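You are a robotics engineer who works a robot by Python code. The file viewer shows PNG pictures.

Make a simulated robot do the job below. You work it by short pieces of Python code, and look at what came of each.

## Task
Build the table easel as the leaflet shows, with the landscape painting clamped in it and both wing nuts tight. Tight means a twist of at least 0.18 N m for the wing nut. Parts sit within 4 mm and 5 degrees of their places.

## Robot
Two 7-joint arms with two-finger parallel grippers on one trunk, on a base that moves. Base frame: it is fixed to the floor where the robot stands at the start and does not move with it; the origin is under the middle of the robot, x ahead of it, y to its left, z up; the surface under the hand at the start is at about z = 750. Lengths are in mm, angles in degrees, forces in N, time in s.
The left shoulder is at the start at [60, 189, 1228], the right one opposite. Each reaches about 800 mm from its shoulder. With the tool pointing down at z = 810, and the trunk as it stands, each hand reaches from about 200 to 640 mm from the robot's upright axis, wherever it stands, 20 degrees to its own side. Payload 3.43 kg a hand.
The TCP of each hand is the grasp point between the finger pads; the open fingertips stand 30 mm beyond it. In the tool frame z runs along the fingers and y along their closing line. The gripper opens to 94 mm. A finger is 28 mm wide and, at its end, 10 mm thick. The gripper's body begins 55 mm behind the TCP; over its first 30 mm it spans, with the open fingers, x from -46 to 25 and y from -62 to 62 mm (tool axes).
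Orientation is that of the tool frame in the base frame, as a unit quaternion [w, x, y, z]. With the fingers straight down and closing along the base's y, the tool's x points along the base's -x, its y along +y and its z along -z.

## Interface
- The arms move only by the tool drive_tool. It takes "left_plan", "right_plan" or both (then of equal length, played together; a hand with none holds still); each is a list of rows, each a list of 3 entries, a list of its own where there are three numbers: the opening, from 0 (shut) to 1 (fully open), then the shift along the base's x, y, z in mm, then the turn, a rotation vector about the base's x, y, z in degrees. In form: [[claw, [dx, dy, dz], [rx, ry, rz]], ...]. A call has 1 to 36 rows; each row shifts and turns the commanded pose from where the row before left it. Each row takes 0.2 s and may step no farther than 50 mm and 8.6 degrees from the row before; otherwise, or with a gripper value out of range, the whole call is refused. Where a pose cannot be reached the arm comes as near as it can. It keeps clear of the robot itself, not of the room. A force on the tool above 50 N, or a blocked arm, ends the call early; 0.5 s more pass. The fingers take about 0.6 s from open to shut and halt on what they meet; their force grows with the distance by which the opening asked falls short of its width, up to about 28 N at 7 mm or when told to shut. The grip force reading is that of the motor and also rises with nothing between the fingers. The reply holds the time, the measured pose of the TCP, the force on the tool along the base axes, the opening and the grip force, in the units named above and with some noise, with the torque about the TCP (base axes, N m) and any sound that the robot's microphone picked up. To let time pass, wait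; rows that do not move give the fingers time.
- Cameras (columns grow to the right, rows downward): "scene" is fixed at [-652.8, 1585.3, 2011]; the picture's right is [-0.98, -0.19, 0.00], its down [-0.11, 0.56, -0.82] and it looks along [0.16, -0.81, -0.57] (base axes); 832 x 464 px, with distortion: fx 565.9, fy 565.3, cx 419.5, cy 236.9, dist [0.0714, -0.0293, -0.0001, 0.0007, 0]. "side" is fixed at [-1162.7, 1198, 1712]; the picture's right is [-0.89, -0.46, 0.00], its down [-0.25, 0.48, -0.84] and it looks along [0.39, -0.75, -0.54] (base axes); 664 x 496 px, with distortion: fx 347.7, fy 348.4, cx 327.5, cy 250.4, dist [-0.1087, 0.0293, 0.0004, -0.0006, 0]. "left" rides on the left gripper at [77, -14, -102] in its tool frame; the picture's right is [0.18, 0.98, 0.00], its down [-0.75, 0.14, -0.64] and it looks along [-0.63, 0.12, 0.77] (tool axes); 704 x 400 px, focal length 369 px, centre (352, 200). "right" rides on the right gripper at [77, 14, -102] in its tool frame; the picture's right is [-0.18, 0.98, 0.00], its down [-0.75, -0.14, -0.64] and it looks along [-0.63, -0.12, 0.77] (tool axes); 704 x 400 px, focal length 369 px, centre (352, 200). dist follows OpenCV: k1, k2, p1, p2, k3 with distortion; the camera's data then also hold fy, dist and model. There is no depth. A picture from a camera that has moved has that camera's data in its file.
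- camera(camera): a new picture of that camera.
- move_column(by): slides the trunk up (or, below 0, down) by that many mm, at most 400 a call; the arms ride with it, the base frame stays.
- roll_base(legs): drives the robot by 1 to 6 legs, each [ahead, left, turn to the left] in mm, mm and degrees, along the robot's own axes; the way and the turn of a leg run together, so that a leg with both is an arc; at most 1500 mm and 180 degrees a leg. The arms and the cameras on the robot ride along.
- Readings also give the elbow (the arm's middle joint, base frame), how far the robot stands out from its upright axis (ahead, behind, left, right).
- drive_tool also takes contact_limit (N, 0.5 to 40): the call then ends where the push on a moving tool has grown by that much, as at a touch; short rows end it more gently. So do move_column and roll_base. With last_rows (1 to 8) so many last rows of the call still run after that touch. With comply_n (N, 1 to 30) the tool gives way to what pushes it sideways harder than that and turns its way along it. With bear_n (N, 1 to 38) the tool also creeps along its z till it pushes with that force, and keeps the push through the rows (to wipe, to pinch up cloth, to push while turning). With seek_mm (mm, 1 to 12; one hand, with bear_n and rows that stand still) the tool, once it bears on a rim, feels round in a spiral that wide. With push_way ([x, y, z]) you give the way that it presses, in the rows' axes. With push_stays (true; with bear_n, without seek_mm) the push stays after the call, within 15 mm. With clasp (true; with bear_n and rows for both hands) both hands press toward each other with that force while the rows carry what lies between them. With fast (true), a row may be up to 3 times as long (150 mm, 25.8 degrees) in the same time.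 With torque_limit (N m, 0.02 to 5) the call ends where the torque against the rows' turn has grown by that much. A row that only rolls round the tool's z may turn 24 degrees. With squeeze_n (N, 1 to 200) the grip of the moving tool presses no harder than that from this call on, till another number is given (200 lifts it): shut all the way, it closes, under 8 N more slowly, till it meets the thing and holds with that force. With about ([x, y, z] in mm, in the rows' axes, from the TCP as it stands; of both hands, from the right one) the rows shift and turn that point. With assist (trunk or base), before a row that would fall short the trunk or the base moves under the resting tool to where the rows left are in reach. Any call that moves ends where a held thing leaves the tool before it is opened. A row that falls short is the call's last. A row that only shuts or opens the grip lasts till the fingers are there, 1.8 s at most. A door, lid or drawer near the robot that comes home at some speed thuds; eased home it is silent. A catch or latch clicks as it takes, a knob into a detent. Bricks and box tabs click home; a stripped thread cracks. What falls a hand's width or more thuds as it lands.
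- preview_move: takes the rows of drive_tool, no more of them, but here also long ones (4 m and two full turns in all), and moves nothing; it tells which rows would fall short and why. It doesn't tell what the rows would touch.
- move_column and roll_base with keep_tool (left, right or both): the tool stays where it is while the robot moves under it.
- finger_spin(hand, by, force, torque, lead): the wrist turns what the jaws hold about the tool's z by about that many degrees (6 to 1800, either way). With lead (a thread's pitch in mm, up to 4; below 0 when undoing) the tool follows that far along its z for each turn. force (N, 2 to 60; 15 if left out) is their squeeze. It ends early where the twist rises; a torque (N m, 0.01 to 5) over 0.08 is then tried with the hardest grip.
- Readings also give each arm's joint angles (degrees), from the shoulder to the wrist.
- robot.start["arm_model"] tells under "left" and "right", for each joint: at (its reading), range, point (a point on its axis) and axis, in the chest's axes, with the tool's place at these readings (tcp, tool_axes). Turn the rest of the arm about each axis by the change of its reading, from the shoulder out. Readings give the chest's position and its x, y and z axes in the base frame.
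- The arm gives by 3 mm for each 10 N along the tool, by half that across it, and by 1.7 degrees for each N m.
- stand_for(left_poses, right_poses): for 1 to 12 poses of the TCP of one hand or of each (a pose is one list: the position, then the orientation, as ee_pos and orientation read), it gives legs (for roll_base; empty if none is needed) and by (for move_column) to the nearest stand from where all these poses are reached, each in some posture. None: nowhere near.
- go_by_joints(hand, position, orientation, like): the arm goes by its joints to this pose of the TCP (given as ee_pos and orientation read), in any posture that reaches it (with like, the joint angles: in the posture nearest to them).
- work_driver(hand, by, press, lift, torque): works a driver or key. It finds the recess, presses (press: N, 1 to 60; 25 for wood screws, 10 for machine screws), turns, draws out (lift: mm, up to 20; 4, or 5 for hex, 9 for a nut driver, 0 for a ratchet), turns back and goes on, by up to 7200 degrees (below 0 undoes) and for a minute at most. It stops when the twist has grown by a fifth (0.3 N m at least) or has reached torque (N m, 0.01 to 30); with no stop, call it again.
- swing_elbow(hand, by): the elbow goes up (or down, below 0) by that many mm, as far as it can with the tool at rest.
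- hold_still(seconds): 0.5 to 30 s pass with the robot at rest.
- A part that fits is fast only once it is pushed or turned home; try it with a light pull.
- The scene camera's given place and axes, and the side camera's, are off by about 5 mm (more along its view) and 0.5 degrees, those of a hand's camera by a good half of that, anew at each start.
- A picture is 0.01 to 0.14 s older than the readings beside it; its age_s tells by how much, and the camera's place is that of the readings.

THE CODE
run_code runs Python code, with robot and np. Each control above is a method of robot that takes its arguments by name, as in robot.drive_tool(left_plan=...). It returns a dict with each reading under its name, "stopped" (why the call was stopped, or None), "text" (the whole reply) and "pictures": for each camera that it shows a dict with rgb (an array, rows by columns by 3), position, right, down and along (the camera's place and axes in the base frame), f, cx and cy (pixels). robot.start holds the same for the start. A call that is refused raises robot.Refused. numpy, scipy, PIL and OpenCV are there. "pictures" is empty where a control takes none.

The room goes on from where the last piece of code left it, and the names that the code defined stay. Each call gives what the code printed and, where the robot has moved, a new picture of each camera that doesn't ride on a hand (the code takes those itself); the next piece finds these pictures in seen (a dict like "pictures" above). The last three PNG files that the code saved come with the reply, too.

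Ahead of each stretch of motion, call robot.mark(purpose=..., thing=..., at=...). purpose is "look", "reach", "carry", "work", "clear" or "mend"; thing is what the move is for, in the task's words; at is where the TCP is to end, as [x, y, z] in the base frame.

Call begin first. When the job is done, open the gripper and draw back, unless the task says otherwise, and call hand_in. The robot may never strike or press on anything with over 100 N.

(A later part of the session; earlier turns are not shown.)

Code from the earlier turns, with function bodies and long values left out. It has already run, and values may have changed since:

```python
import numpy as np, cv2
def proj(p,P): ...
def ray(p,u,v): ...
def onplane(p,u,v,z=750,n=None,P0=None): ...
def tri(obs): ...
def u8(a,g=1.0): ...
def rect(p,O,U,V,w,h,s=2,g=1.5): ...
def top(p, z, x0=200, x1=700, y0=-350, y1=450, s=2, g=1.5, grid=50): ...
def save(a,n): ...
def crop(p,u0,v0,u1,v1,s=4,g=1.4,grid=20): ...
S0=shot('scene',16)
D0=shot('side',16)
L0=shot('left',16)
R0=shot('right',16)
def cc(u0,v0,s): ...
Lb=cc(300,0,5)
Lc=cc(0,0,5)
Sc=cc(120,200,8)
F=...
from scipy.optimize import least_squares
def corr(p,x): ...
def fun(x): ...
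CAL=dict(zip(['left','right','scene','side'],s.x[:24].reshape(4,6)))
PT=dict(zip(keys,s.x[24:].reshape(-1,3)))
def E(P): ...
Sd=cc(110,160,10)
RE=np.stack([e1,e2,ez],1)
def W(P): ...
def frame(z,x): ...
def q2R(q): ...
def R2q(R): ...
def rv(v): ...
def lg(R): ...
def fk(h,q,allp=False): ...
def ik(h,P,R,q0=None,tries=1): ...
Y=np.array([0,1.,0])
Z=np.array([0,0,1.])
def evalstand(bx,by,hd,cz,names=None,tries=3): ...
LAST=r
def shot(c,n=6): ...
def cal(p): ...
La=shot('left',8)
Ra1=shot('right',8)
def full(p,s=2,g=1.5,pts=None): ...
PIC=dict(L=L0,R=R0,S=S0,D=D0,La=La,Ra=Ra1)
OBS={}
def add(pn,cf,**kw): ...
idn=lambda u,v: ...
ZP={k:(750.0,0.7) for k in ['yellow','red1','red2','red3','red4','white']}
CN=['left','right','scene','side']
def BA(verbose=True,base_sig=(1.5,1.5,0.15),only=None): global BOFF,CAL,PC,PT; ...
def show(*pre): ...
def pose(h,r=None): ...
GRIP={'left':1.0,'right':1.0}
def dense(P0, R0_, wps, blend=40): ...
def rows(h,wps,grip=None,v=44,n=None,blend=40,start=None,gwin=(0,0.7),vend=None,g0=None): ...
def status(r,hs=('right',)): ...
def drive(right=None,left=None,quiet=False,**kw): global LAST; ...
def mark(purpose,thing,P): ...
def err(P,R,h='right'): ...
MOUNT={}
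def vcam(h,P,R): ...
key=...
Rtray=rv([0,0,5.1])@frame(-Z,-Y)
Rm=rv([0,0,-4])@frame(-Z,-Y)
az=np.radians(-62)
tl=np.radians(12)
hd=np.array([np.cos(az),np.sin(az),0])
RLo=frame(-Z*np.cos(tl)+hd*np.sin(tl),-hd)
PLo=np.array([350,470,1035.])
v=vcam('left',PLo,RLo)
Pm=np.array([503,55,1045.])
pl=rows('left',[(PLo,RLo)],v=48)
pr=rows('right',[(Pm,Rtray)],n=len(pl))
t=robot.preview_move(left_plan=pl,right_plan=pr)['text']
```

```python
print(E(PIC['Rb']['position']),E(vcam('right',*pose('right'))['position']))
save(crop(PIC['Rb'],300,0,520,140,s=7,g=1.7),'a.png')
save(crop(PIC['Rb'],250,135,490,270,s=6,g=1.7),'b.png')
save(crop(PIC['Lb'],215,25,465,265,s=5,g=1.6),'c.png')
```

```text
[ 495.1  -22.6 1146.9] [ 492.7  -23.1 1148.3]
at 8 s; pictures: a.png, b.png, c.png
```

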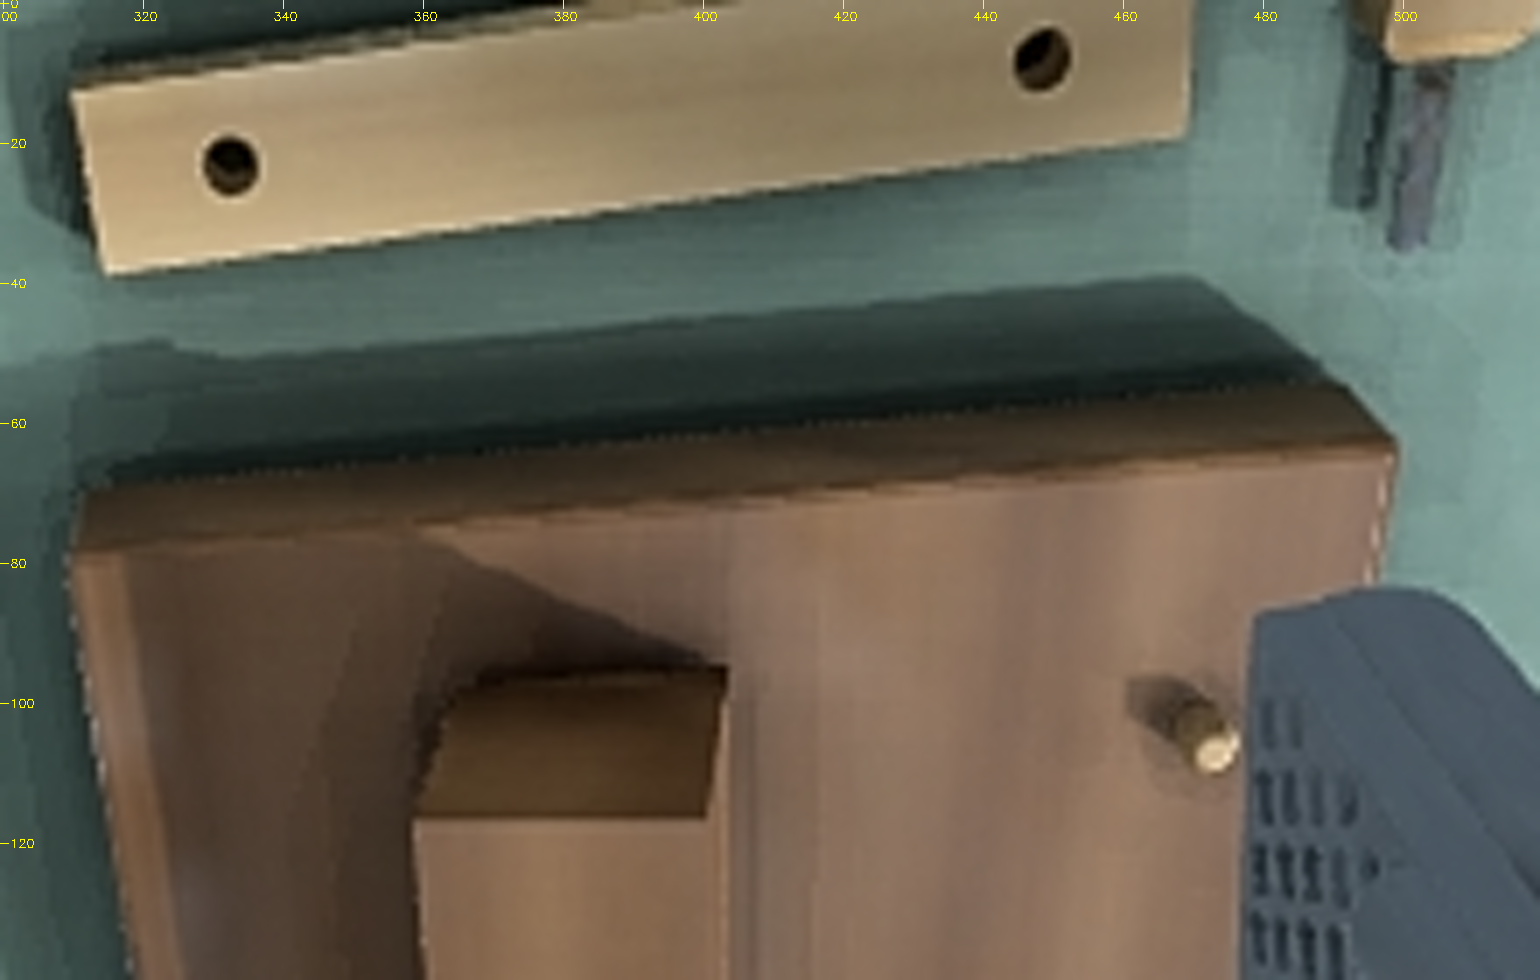

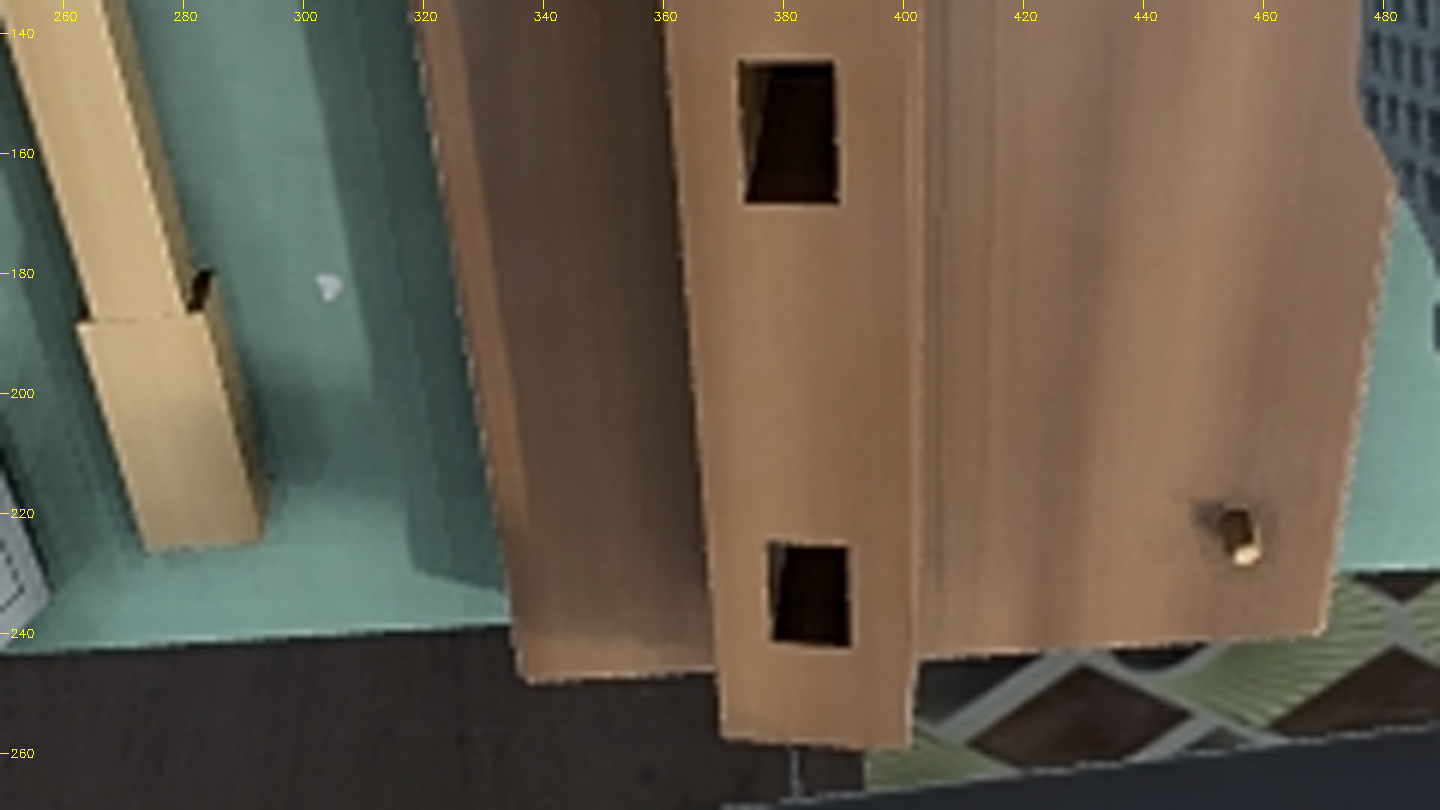

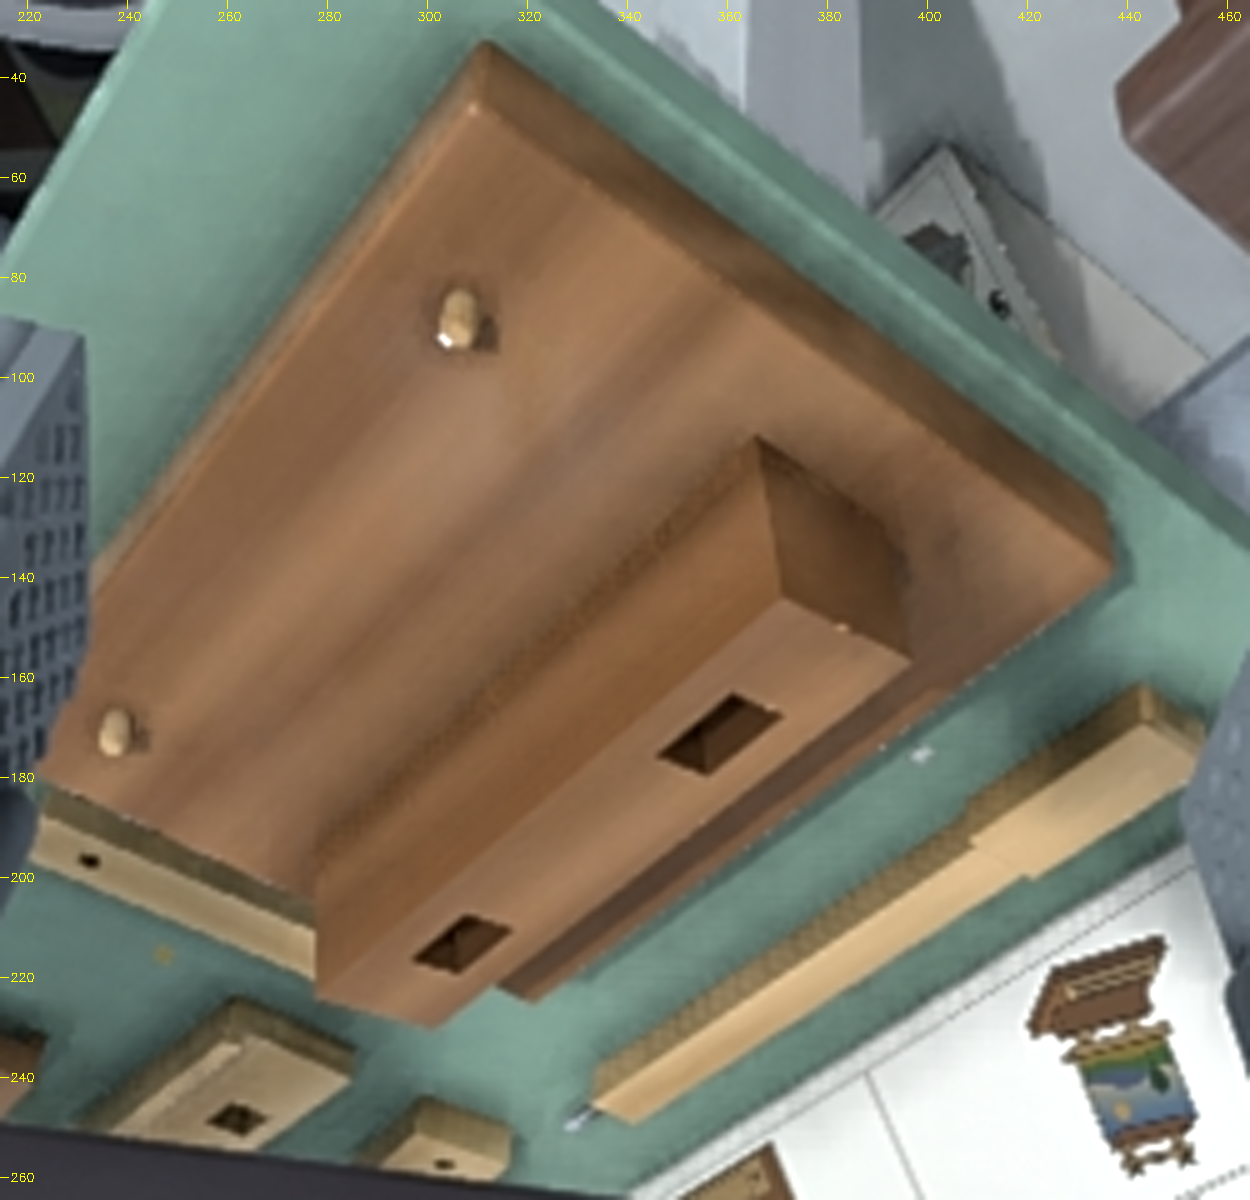

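```python
add('Rb',cc(300,0,7),bar_hole=(231,166),bar_hole2=(1042,60),bar_c1=(72,92),bar_c2=(105,275),bar_c3=(1187,134),blk_tbr=(415,818),blk_tfr=(706,818),blk_bfr=(728,666),dRt=(1214,753),pB_tip=(1408,247))
add('Rb',cc(250,135,6),sR_br=(738,60),sR_fr=(836,61),sR_fl=(840,205),sR_bl=(744,204),sL_br=(766,541),sL_fr=(851,544),sL_fl=(853,646),sL_bl=(771,642),blk_tbl=(722,738),blk_tfl=(910,749),white=(329,287),dLt=(1246,555),pA_sb=(77,324),pA_sf=(203,315),pA_fb=(145,552),pA_ff=(261,542))
add('Lb',cc(215,25,5),sL_fl=(733,693),sL_bl=(783,716),sL_br=(707,776),sL_fr=(655,756),sR_fl=(467,913),sR_bl=(513,930),sR_br=(457,974),sR_fr=(412,958),blk_tfl=(783,597),blk_tbl=(911,659),blk_tfr=(317,997),blk_tbr=(434,1029),
    dLt=(456,335),dRt=(115,744),white=(921,754),yellow=(163,954),bar_hole2=(90,861),ledhL=(238,1120),trayhL=(444,1164),pA_ff=(1141,724),pA_sf=(970,843),pA_sb=(1032,880),pA_tf=(594,1104),pA_tb=(633,1123))
for k in [('La','pA_sb'),('La','pA_sf')]: OBS.pop(k)
BA(); show('d','s','blk','pA','tray','bar','led','lip','clamp','pt','nut')
def toolpose(p):
    h=p['cam'];B=np.stack([p[k] for k in('right','down','along')],1);M=np.stack([MOUNT[h][k] for k in('right','down','along')],1)
    U_,_,Vt=np.linalg.svd(B@M.T);R=U_@Vt
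    return RE.T@(p['position']-R@MOUNT[h]['position']),RE.T@R
for n,(P,R) in (('Rb',(Pm,Rtray)),('Lb',(PLo,RLo))):
    p,r=toolpose(PIC[n]);print(n,(p-P).round(2),lg(r@R.T).round(2))
```

```text
cost 72.0 n 477 base [ 1.38  0.47 -0.02]
[[-0.91 -0.83 -1.16  0.13  0.16 -0.04]
 [-1.59 -0.13  4.75  0.32  0.3  -0.28]]
L rms 0.15 []
R rms 0.16 []
S rms 0.25 []
D rms 0.32 [('blk_tbl', [-1.1, 0.1])]
La rms 0.44 []
Ra rms 0.24 []
Lb rms 0.28 []
Rb rms 0.22 []
blk_tfr [465.8 142.8 828. ]
blk_tbr [505.  142.5 822.1]
blk_bfr [457.9 142.6 780.4]
blk_tfl [465.7 342.9 827.8]
blk_tbl [505.4 343.2 821.5]
sockR [484.9 187.6 826.7]
sockL [484.9 297.2 826.9]
bar_hole [523.8  72.5 761.9]
bar_c1 [544.1  61.4 762.8]
bar_c2 [543.3  84.9 762.8]
bar_hole2 [414.4  68.7 761.8]
ledh1 [ 510.1 -158.7  764.5]
ledh2 [ 511.  -138.2  763.9]
ledh3 [ 528.1 -138.9  763.7]
ledh4 [ 527.  -160.1  764.2]
ledhR [ 519.  -149.   764.1]
ledhL [523.2 -38.9 764.7]
led_br [ 532.9 -204.6  764.6]
lip_fr [ 481.1 -202.6  769.9]
lip_fl [490.5  17.5 768.7]
clamp_bl [450.6 -53.8 770.7]
clamphR [ 434.6 -188.9  772.2]
clamphL [433.1 -79.1 772.6]
trayhR [ 613.1 -178.4  768.2]
tray_fr [ 596.3 -195.8  767. ]
tray_br [ 634.9 -191.2  768.5]
nut1 [ 385.  -252.9  756.6]
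nut2 [ 498.  -245.3  756.2]
dowL [387.4 330.8 792.2]
dowR [389.4 156.8 787.9]
sR_fr [477.6 173.6 825.7]
sR_fl [477.6 202.1 826.4]
sR_bl [493.5 201.9 824.2]
sR_br [493.4 173.3 823.6]
sL_fr [477.5 283.6 826.3]
sL_fl [477.6 312.3 826.4]
sL_bl [493.6 312.1 823.8]
sL_br [493.6 283.6 823.4]
pA_sb [638.1 260.4 766.6]
pA_sf [610.7 260.5 766.3]
pA_fb [637.8 328.4 766.8]
pA_ff [610.6 328.6 766. ]
trayhL [597.6  -9.2 767.7]
tray_bl [617.5   6.9 766.7]
pA_tf [616.4  61.5 764.3]
pA_tb [636.1  62.1 765.8]
pt_tlf [749.8 -96.3 905. ]
pt_bl [748.5 -95.  759. ]
pt_br [ 714.7 -291.3  759.6]
dRt [388.  158.3 789.5]
dLt [388.  328.3 790.4]
Rb [-0.28  0.64  0.  ] [-0.11 -0.19  0.03]
Lb [-0.17 -0.08  1.14] [ 0.05 -0.11  0.08]
at 8 s; pictures: none, as the robot has not moved
```

```python
CMD={'right':(Pm,Rtray),'left':(PLo,RLo)}
def now(h='right'): 
    p=robot.camera(camera=h)['pictures'][h];p['cam']=h;return toolpose(p)
def go(wps,h='right',grip=None,v=44,blend=40,gwin=(0,.7),extra=0,check=True,n=None,vend=None,quiet=False,**kw):
    pl=rows(h,wps,grip,v,n=n,blend=blend,start=CMD[h],gwin=gwin,vend=vend)
    pl+= [[pl[-1][0],[0,0,0],[0,0,0]]]*extra
    assert len(pl)<=36,len(pl)
    if check:
        t=robot.preview_move(**{h+'_plan':pl})['text']
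        if 'every row is in reach' not in t: raise RuntimeError(t)
    r=drive(**{h:pl},quiet=quiet,**kw)
    CMD[h]=(np.array(wps[-1][0],float),wps[-1][1]) if r['stopped'] is None else now(h)
    return r
def grip(g,h='right',**kw): return drive(**{h:[[g,[0,0,0],[0,0,0]]]},**kw)
def off(h='right'):
    p,r=now(h);print('now',p.round(2),'off',(p-CMD[h][0]).round(2),lg(r@CMD[h][1].T).round(2))
tray_c=(E(PT['trayhR'])+E(PT['trayhL']))/2;Rtray=rv([0,0,5.2])@frame(-Z,-Y)
Pg=np.array([tray_c[0],tray_c[1],783.5])
mark('reach','tray',Pg)
go([(Pg+[0,0,110],Rtray,60),(Pg+[0,0,45],Rtray)],grip=62/94);off()
PIC['Rc']=shot('right',8);save(full(PIC['Rc'],g=1.7,pts=list(PT.values())),'a.png')
```

```text
t 11.4 stopped: None
right P [603.8 -94.5 827.2] z [ 0.004 -0.002 -1.   ] x [ 0.09  -0.996  0.002] F [-0.1 -0.7  0.4] T [ 0.02 -0.02 -0.01] open 62.2 0.1 q [37.5, 81.0, 13.7, 84.8, -17.8, 0.3, -85.4]
chest z 1327.6 right joints allow a turn about the tool's z of: [360.0, -230.0]
now [604.15 -93.02 827.15] off [-1.2   0.78 -1.35] [-0.08 -0.29  0.06]
at 11 s; pictures: scene, side, a.png
```

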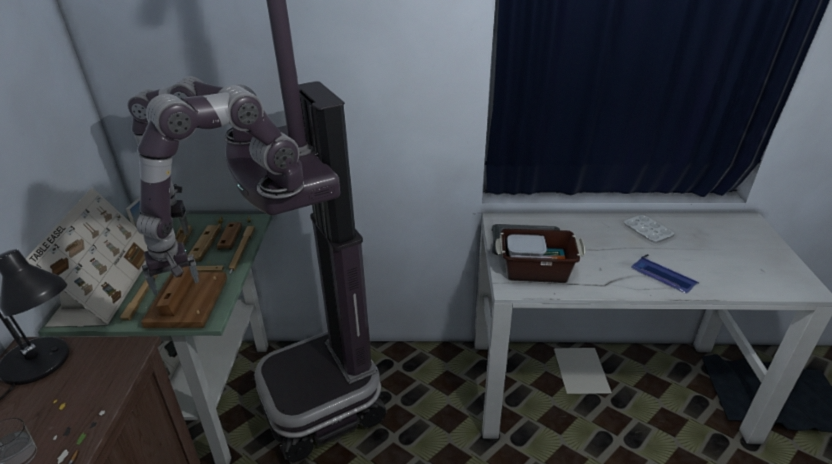

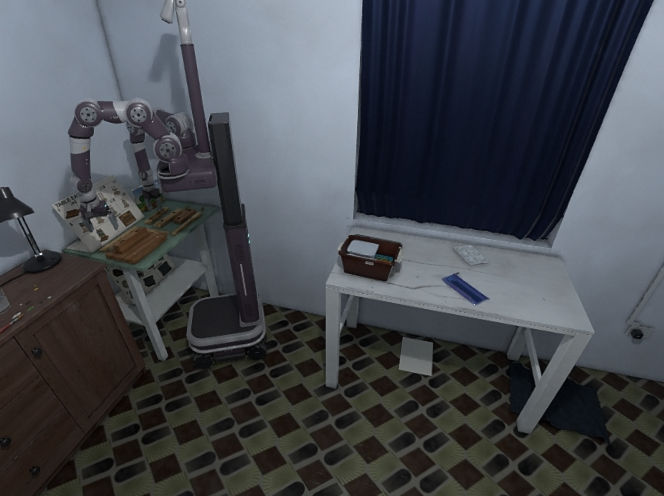

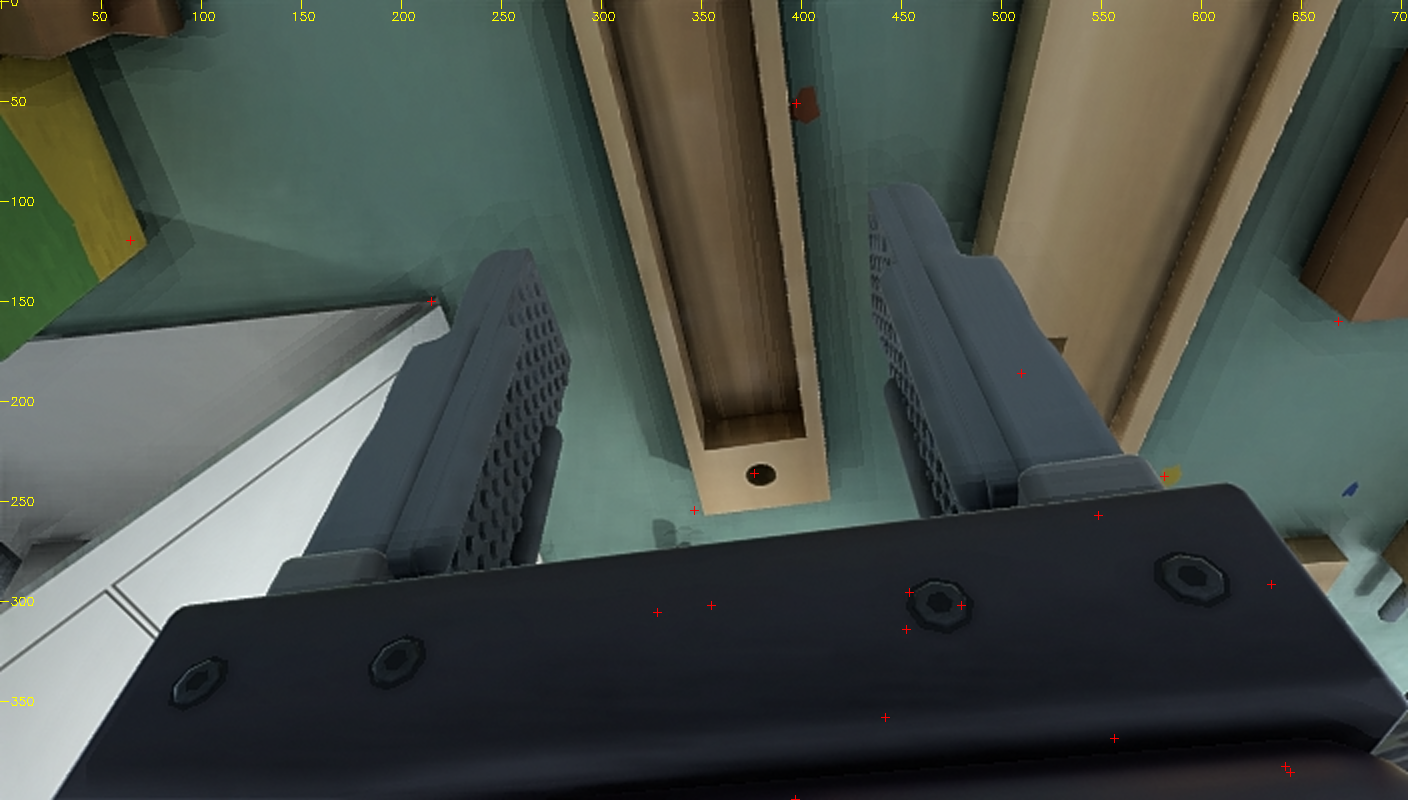

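```python
save(crop(PIC['Rc'],240,80,480,290,s=6,g=2.2),'a.png')
save(crop(PIC['Rb'],190,70,530,210,s=4,g=2.4),'b.png')
r=robot.hold_still(seconds=0.5);status(r);off()
```

```text
t 11.9 stopped: None
right P [603.8 -94.6 827.3] z [ 0.004 -0.002 -1.   ] x [ 0.09  -0.996  0.002] F [-0.8  0.1 -0.2] T [-0.02 -0.03  0.04] open 62.2 0.0 q [37.6, 81.0, 13.7, 84.8, -17.8, 0.2, -85.4]
chest z 1327.6
now [604.07 -93.08 827.17] off [-1.28  0.72 -1.33] [-0.07 -0.3   0.05]
at 12 s; pictures: scene, side, a.png, b.png
```

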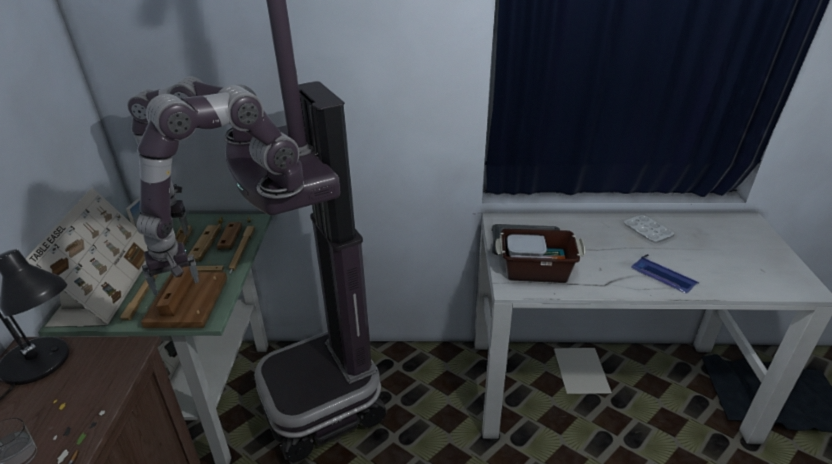

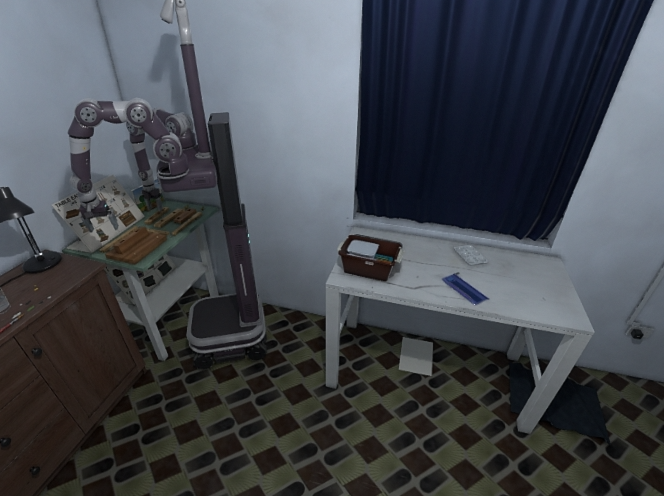

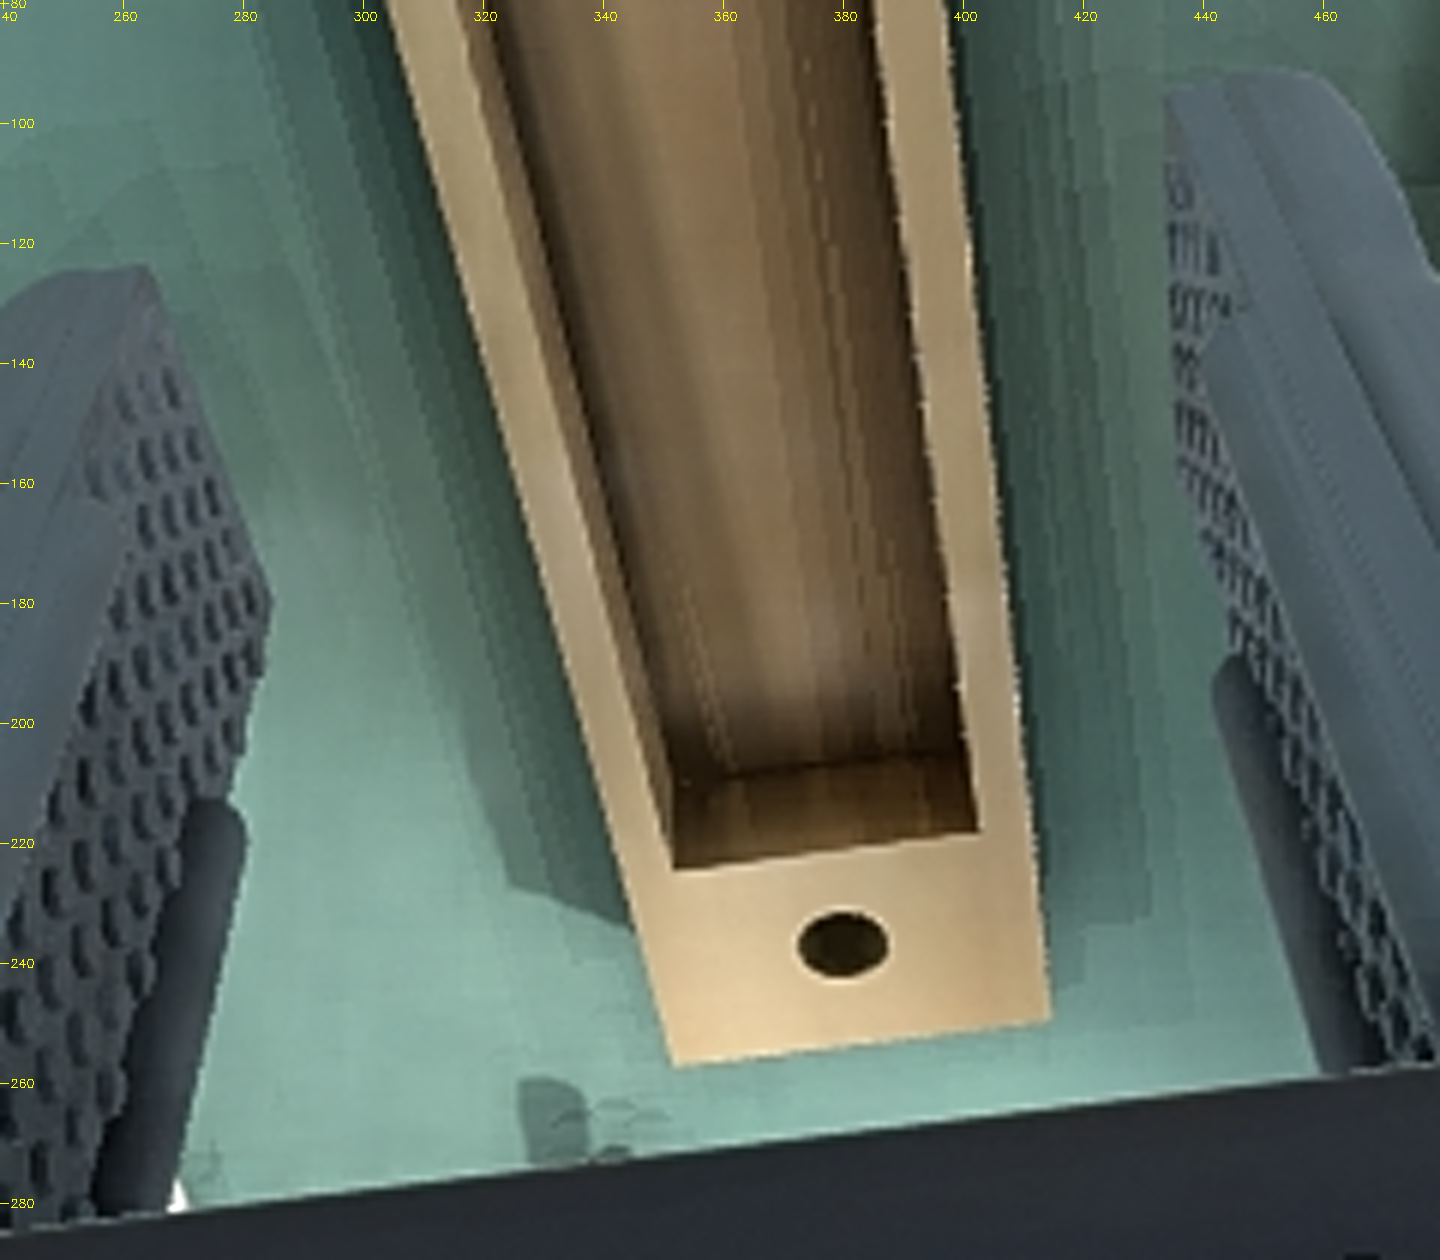

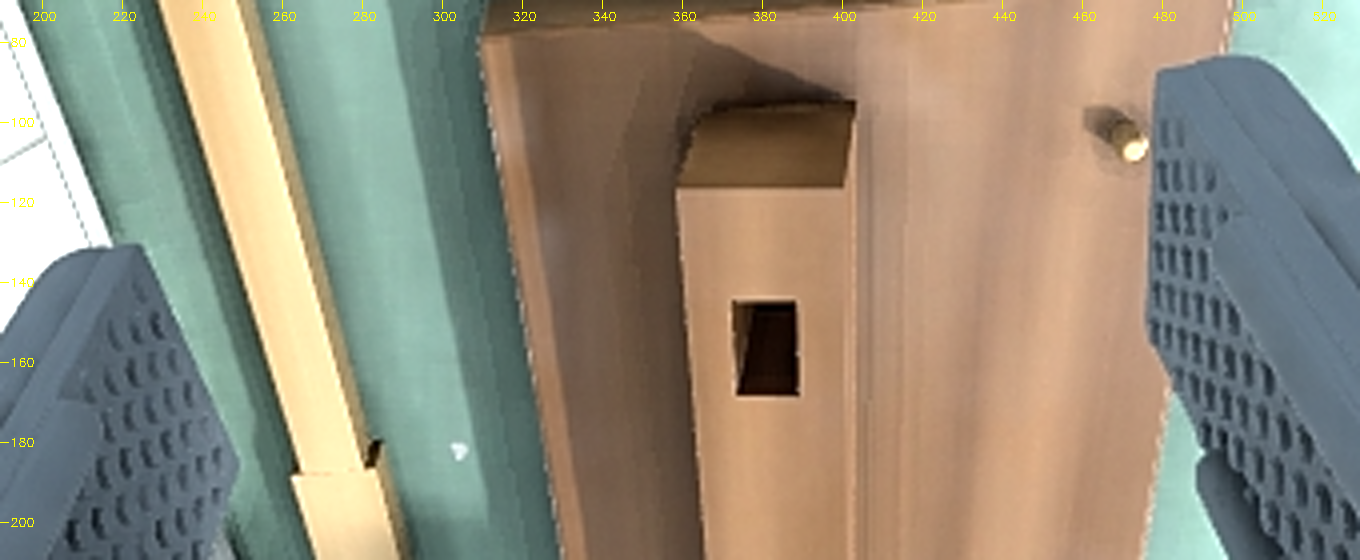

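```python
add('Rc',cc(240,80,6),trayhL=(843,945),tray_bl=(675,1067),tray_fl=(1052,1018))
add('Rc',cc(0,0,2),yellow=(1170,475),pt_bl=(147,243),clamp_bl=(1352,320))
BA(base_sig=(2,2,.15)); show('d','sL','sR','tray')
FO=[(62.2,-1,0,(264.0,123.5)),(62.2,-1,1,(284.8,179.5)),(62.2,1,0,(433.7,95.0)),(62.2,1,1,(435.3,156.2)),(93.9,-1,0,(223.75,130.5)),(93.9,-1,1,(249.3,185.8)),(93.9,1,0,(478.75,87.5)),(93.9,1,1,(476.5,153.3))]
def toolcam(h='right'):
    p=dict(MOUNT[h]);p.update(f=368.9,cx=352.,cy=200.);return corr(p,CAL[h])
def fingerfit():
    tc=toolcam()
    def f(x):
        r=[(proj(tc,np.array([(x[3] if j==0 else -x[3]),s*(o/2+x[4]),30])+x[:3])[0]-uv) for o,s,j,uv in FO]
        return np.r_[np.ravel(r),x[4]/1.0]
    s=least_squares(f,[0,0,0,14,0]);print('tool offset, half width, delta',s.x.round(2),s.fun.round(1));return s.x[:3]
dT=fingerfit();print(toolcam()['position']-dT)
```

```text
cost 83.6 n 497 base [ 0.83  0.09 -0.  ]
[[-0.82 -0.48 -1.15  0.18  0.07  0.07]
 [-1.63 -0.1   4.51  0.39  0.22 -0.16]]
L rms 0.18 []
R rms 0.16 []
S rms 0.24 []
D rms 0.32 [('blk_tbl', [-1.1, 0.1])]
La rms 0.43 []
Ra rms 0.29 [('pt_bl', [0.1, -1.0])]
Lb rms 0.27 []
Rb rms 0.22 []
Rc rms 0.14 []
trayhR [ 611.4 -178.9  768.3]
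tray_fr [ 594.4 -196.3  767.2]
tray_br [ 633.1 -191.8  768.5]
dowL [386.9 330.4 792.1]
dowR [388.5 156.5 787.9]
sR_fr [476.9 173.3 825.7]
sR_fl [476.9 201.7 826.5]
sR_bl [492.9 201.5 824.2]
sR_br [492.7 172.9 823.7]
sL_fr [477.1 283.2 826.3]
sL_fl [477.3 311.9 826.5]
sL_bl [493.2 311.7 823.9]
sL_br [493.2 283.1 823.4]
trayhL [596.3  -9.4 768.3]
tray_bl [614.8   6.8 768.8]
tray_fl [575.    3.9 767.6]
dRt [387.2 158.2 789.6]
dLt [387.6 328.1 790.5]
tool offset, half width, delta [ 2.64 -0.38 -3.62 13.37  0.26] [ 0.   0.3  0.2  0.8 -0.6 -0.1  0.6  1.3  0.3  0.1 -0.3 -0.   0.  -0.3
 -0.2 -1.9  0.3]
[ 72.38519617  12.55852141 -94.63370677]
at 12 s; pictures: none, as the robot has not moved
```

```python
Pg=np.array([604.7,-94.6,784.5])
mark('reach','tray',Pg)
go([(Pg,Rtray)],v=25,quiet=True)
grip(30/94);off()
PIC['Rd']=shot('right',8);save(full(PIC['Rd'],g=1.9,pts=[PT['trayhL']]),'a.png')
```

```text
t 13.6 stopped: None
right P [602.2 -94.7 785. ] z [ 0.003 -0.006 -1.   ] x [ 0.089 -0.996  0.006] F [-0.4  0.1  1.5] T [-0.1  -0.   -0.03] open 39.2 24.5 q [37.8, 92.3, 6.8, 80.0, -17.2, 0.7, -86.1]
chest z 1327.6 right joints allow a turn about the tool's z of: [360.0, -230.0]
now [602.24 -94.33 785.42] off [-2.46  0.27  0.92] [-0.32 -0.19  0.01]
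at 14 s; pictures: scene, side, a.png
```

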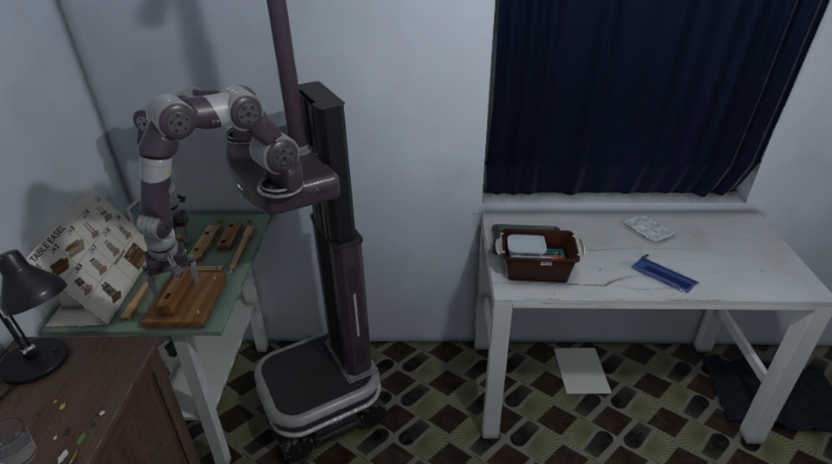

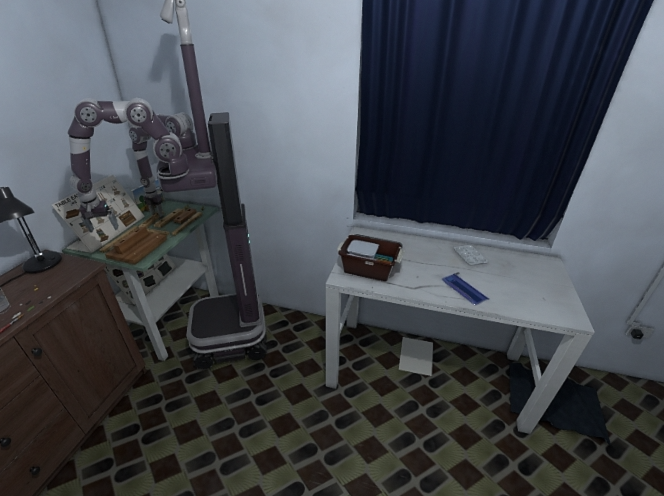

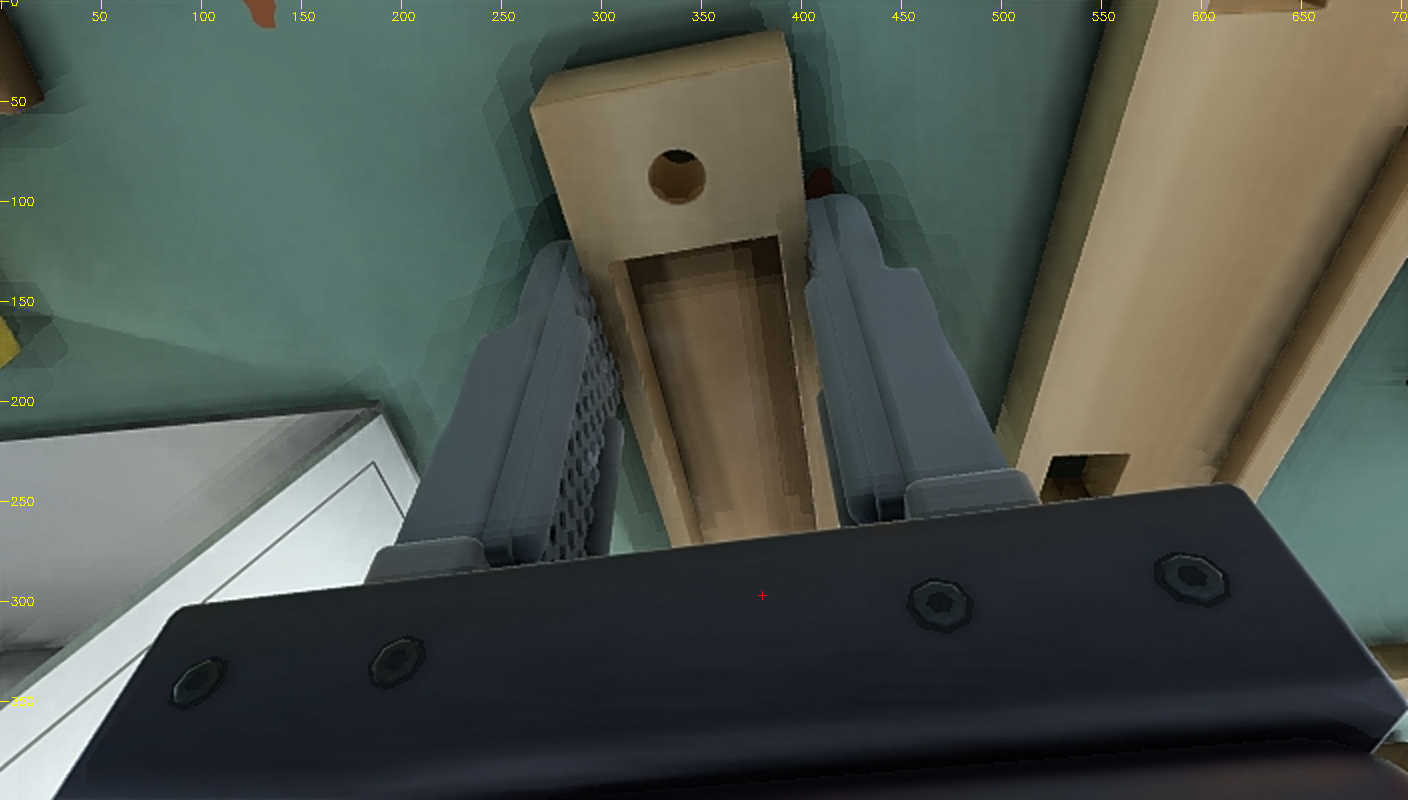

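```python
print(LAST['text'])
p=shot('left',8);PIC['Lc']=p;save(crop(p,200,160,460,290,s=6,g=1.7),'a.png')
p=shot('scene',10);save(crop(p,120,180,280,335,s=7,g=2.0,grid=10),'b.png')
p=shot('side',10);save(crop(p,100,165,220,270,s=9,g=1.8,grid=10),'c.png')
c=cal(PIC['Rd'])
for n,uv in dict(hole=(338,88),c1=(265,53),c2=(394,27),cav1=(306,130),cav2=(389,117)).items(): print(n,E(onplane(c,*uv,768)))
print(E(onplane(c,410,91,750)),E(onplane(c,130,5,750)))
```

```text
time: 13.6
left_ee_pos: [254.0, 526.2, 1036.7]
left_orientation: [0.096, 0.43, 0.896, -0.046]
left_contact_force: [-0.6, 0.4, 0.0]
left_mean force: [-0.14, 0.03, -0.03]
left_torque: [0.0, -0.01, -0.02]
left_opening: 93.9
left_grasp_force: 0.0
left_joint angles: [11.4, 27.1, 43.7, 93.2, 32.9, 22.1, -134.3]
left_elbow: [162.4, 474.8, 1486.9]
right_ee_pos: [609.3, 19.3, 785.0]
right_orientation: [0.001, 0.798, -0.603, 0.003]
right_contact_force: [-0.4, 0.0, 1.5]
right_mean force: [-0.05, 0.06, 0.3]
right_torque: [-0.1, -0.02, -0.03]
right_opening: 39.2
right_grasp_force: 24.5
right_joint angles: [37.8, 92.3, 6.8, 80.0, -17.2, 0.7, -86.1]
right_elbow: [569.8, 16.3, 1261.8]
right joints allow a turn about the tool's z of: [360.0, -230.0]
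trunk travel left (down, up): [-899.0, 91.0]
robot x, y, heading: [94.6, 109.9, 40.7]
stands out: [458.0, 253.0, 339.0, 494.0]
chest position: [93.8, 109.3, 1327.6]
chest axes: [[0.7615, 0.6481, -0.0016], [-0.6481, 0.7615, 0.0004], [0.0014, 0.0007, 1.0]]
hole [ 605.6 -122.4  768. ]
c1 [ 626.6 -135.4  768. ]
c2 [ 587.1 -139.4  768. ]
cav1 [ 618.5 -108.2  768. ]
cav2 [ 589.3 -110.6  768. ]
[ 580.  -111.5  750. ] [ 671.7 -149.2  750. ]
at 14 s; pictures: a.png, b.png, c.png
```

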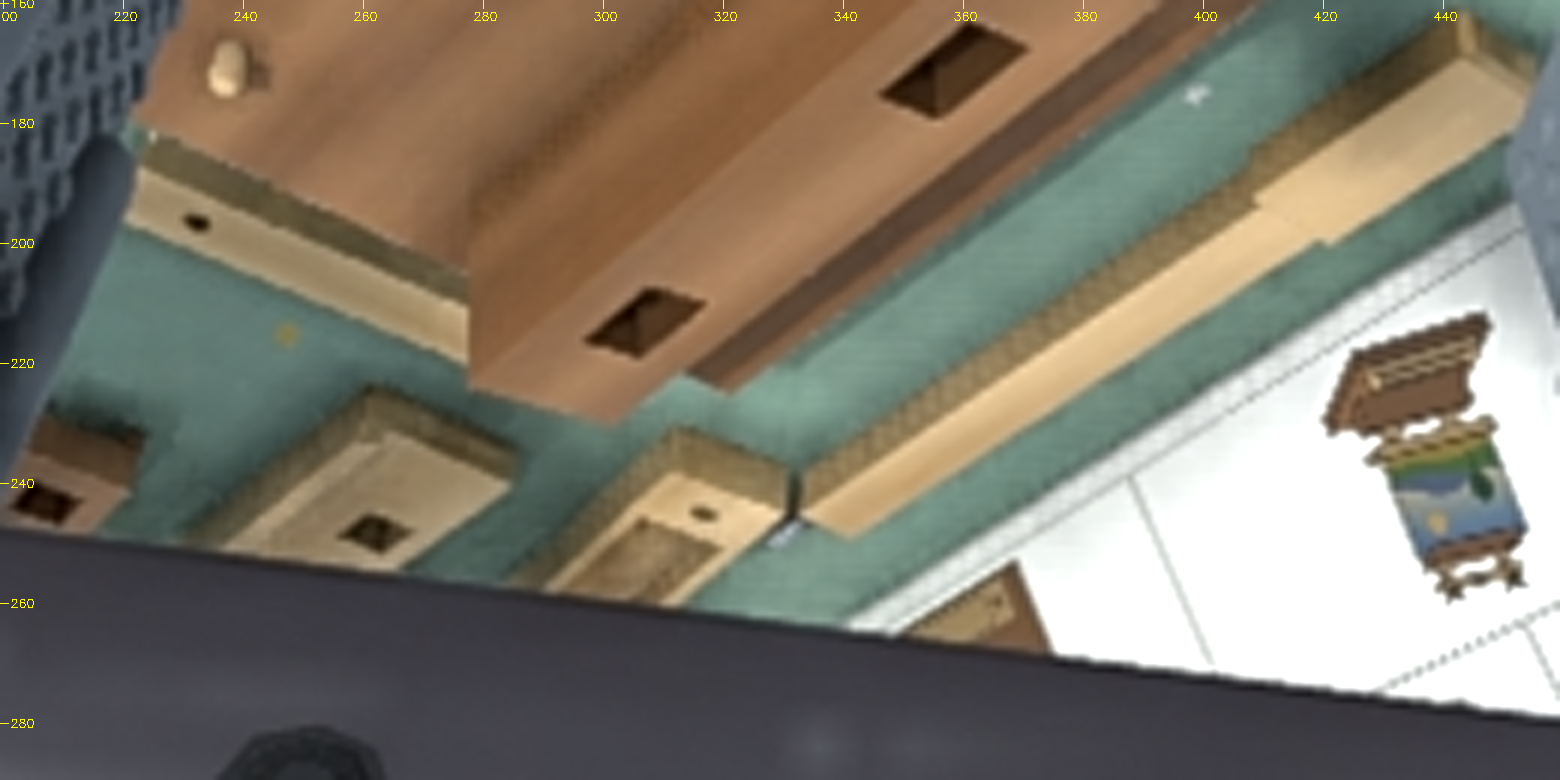

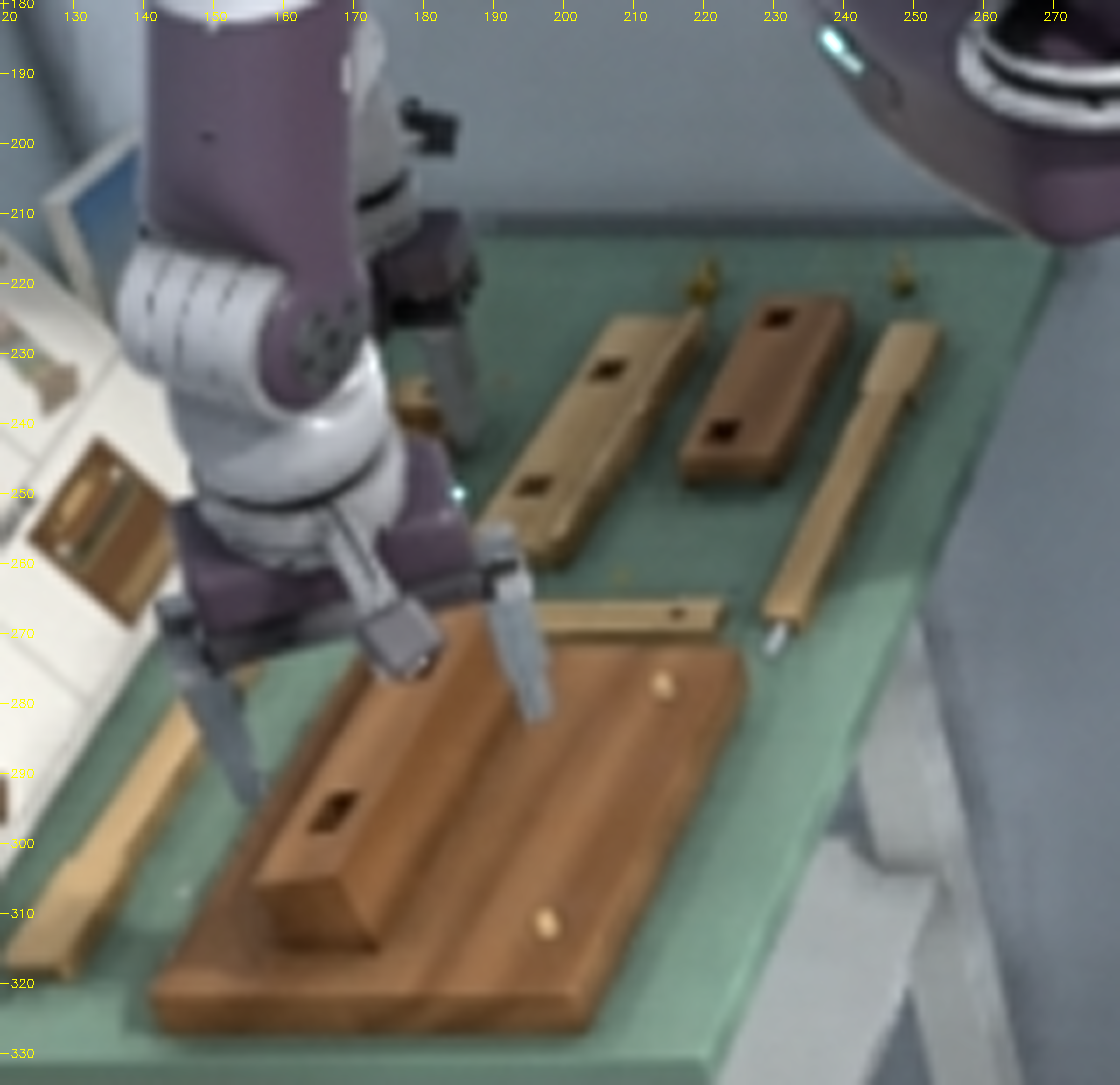

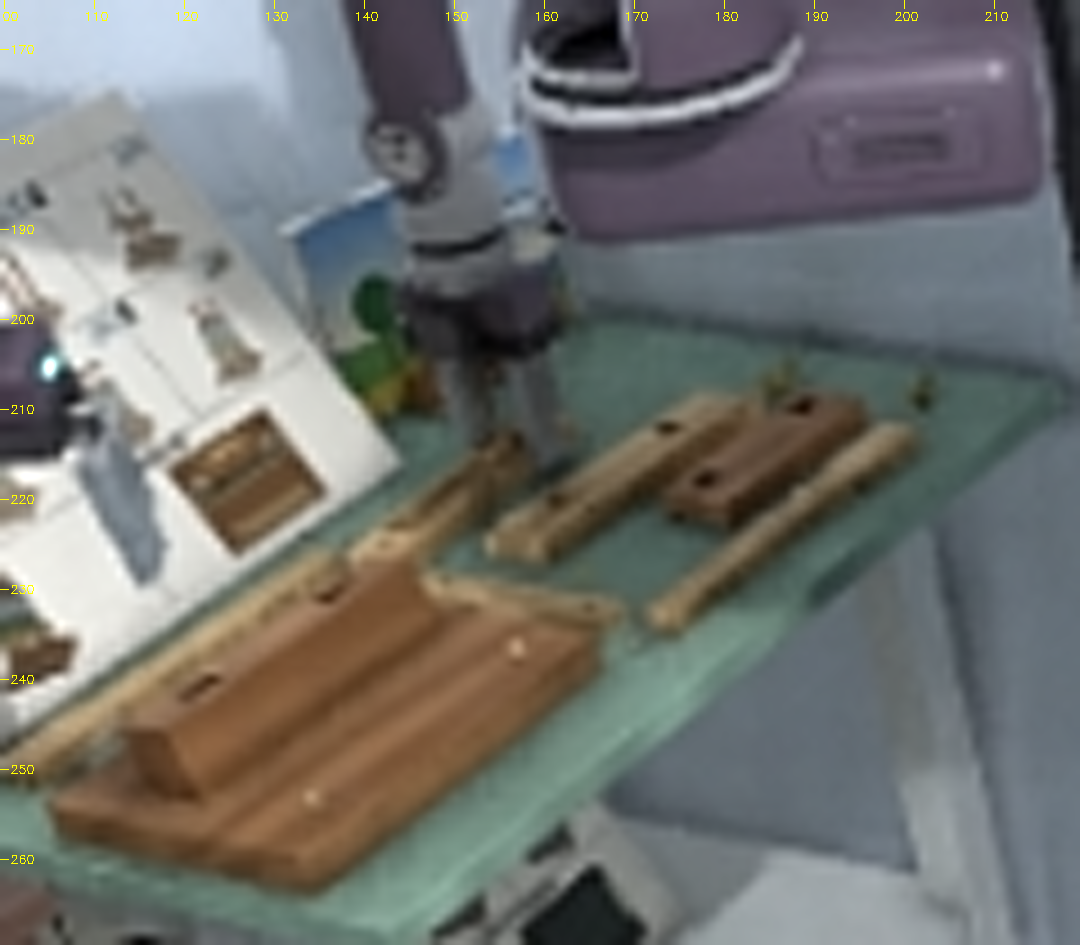

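```python
r=robot.hold_still(seconds=0.6);status(r);off()
p=shot('right',8);PIC['Rd2']=p
print(np.abs(p['rgb']-PIC['Rd']['rgb']).mean(), cv2.phaseCorrelate(PIC['Rd']['rgb'][20:150,280:400].mean(2).astype(np.float64),p['rgb'][20:150,280:400].mean(2).astype(np.float64)))
save(crop(p,240,0,460,285,s=4,g=1.9),'a.png')
```

```text
t 14.2 stopped: None
right P [603.  -95.3 784.6] z [ 0.003 -0.006 -1.   ] x [ 0.089 -0.996  0.006] F [-0.6  0.2  0.4] T [-0.08 -0.01  0.  ] open 39.3 25.1 q [37.8, 92.3, 6.9, 79.9, -17.2, 0.7, -86.1]
chest z 1327.6
now [602.71 -94.41 785.32] off [-1.99  0.19  0.82] [-0.32 -0.24  0.02]
1.8305441 ((0.04548862791848052, 0.5160501934736317), 1.0028334219518373)
at 14 s; pictures: scene, side, a.png
```

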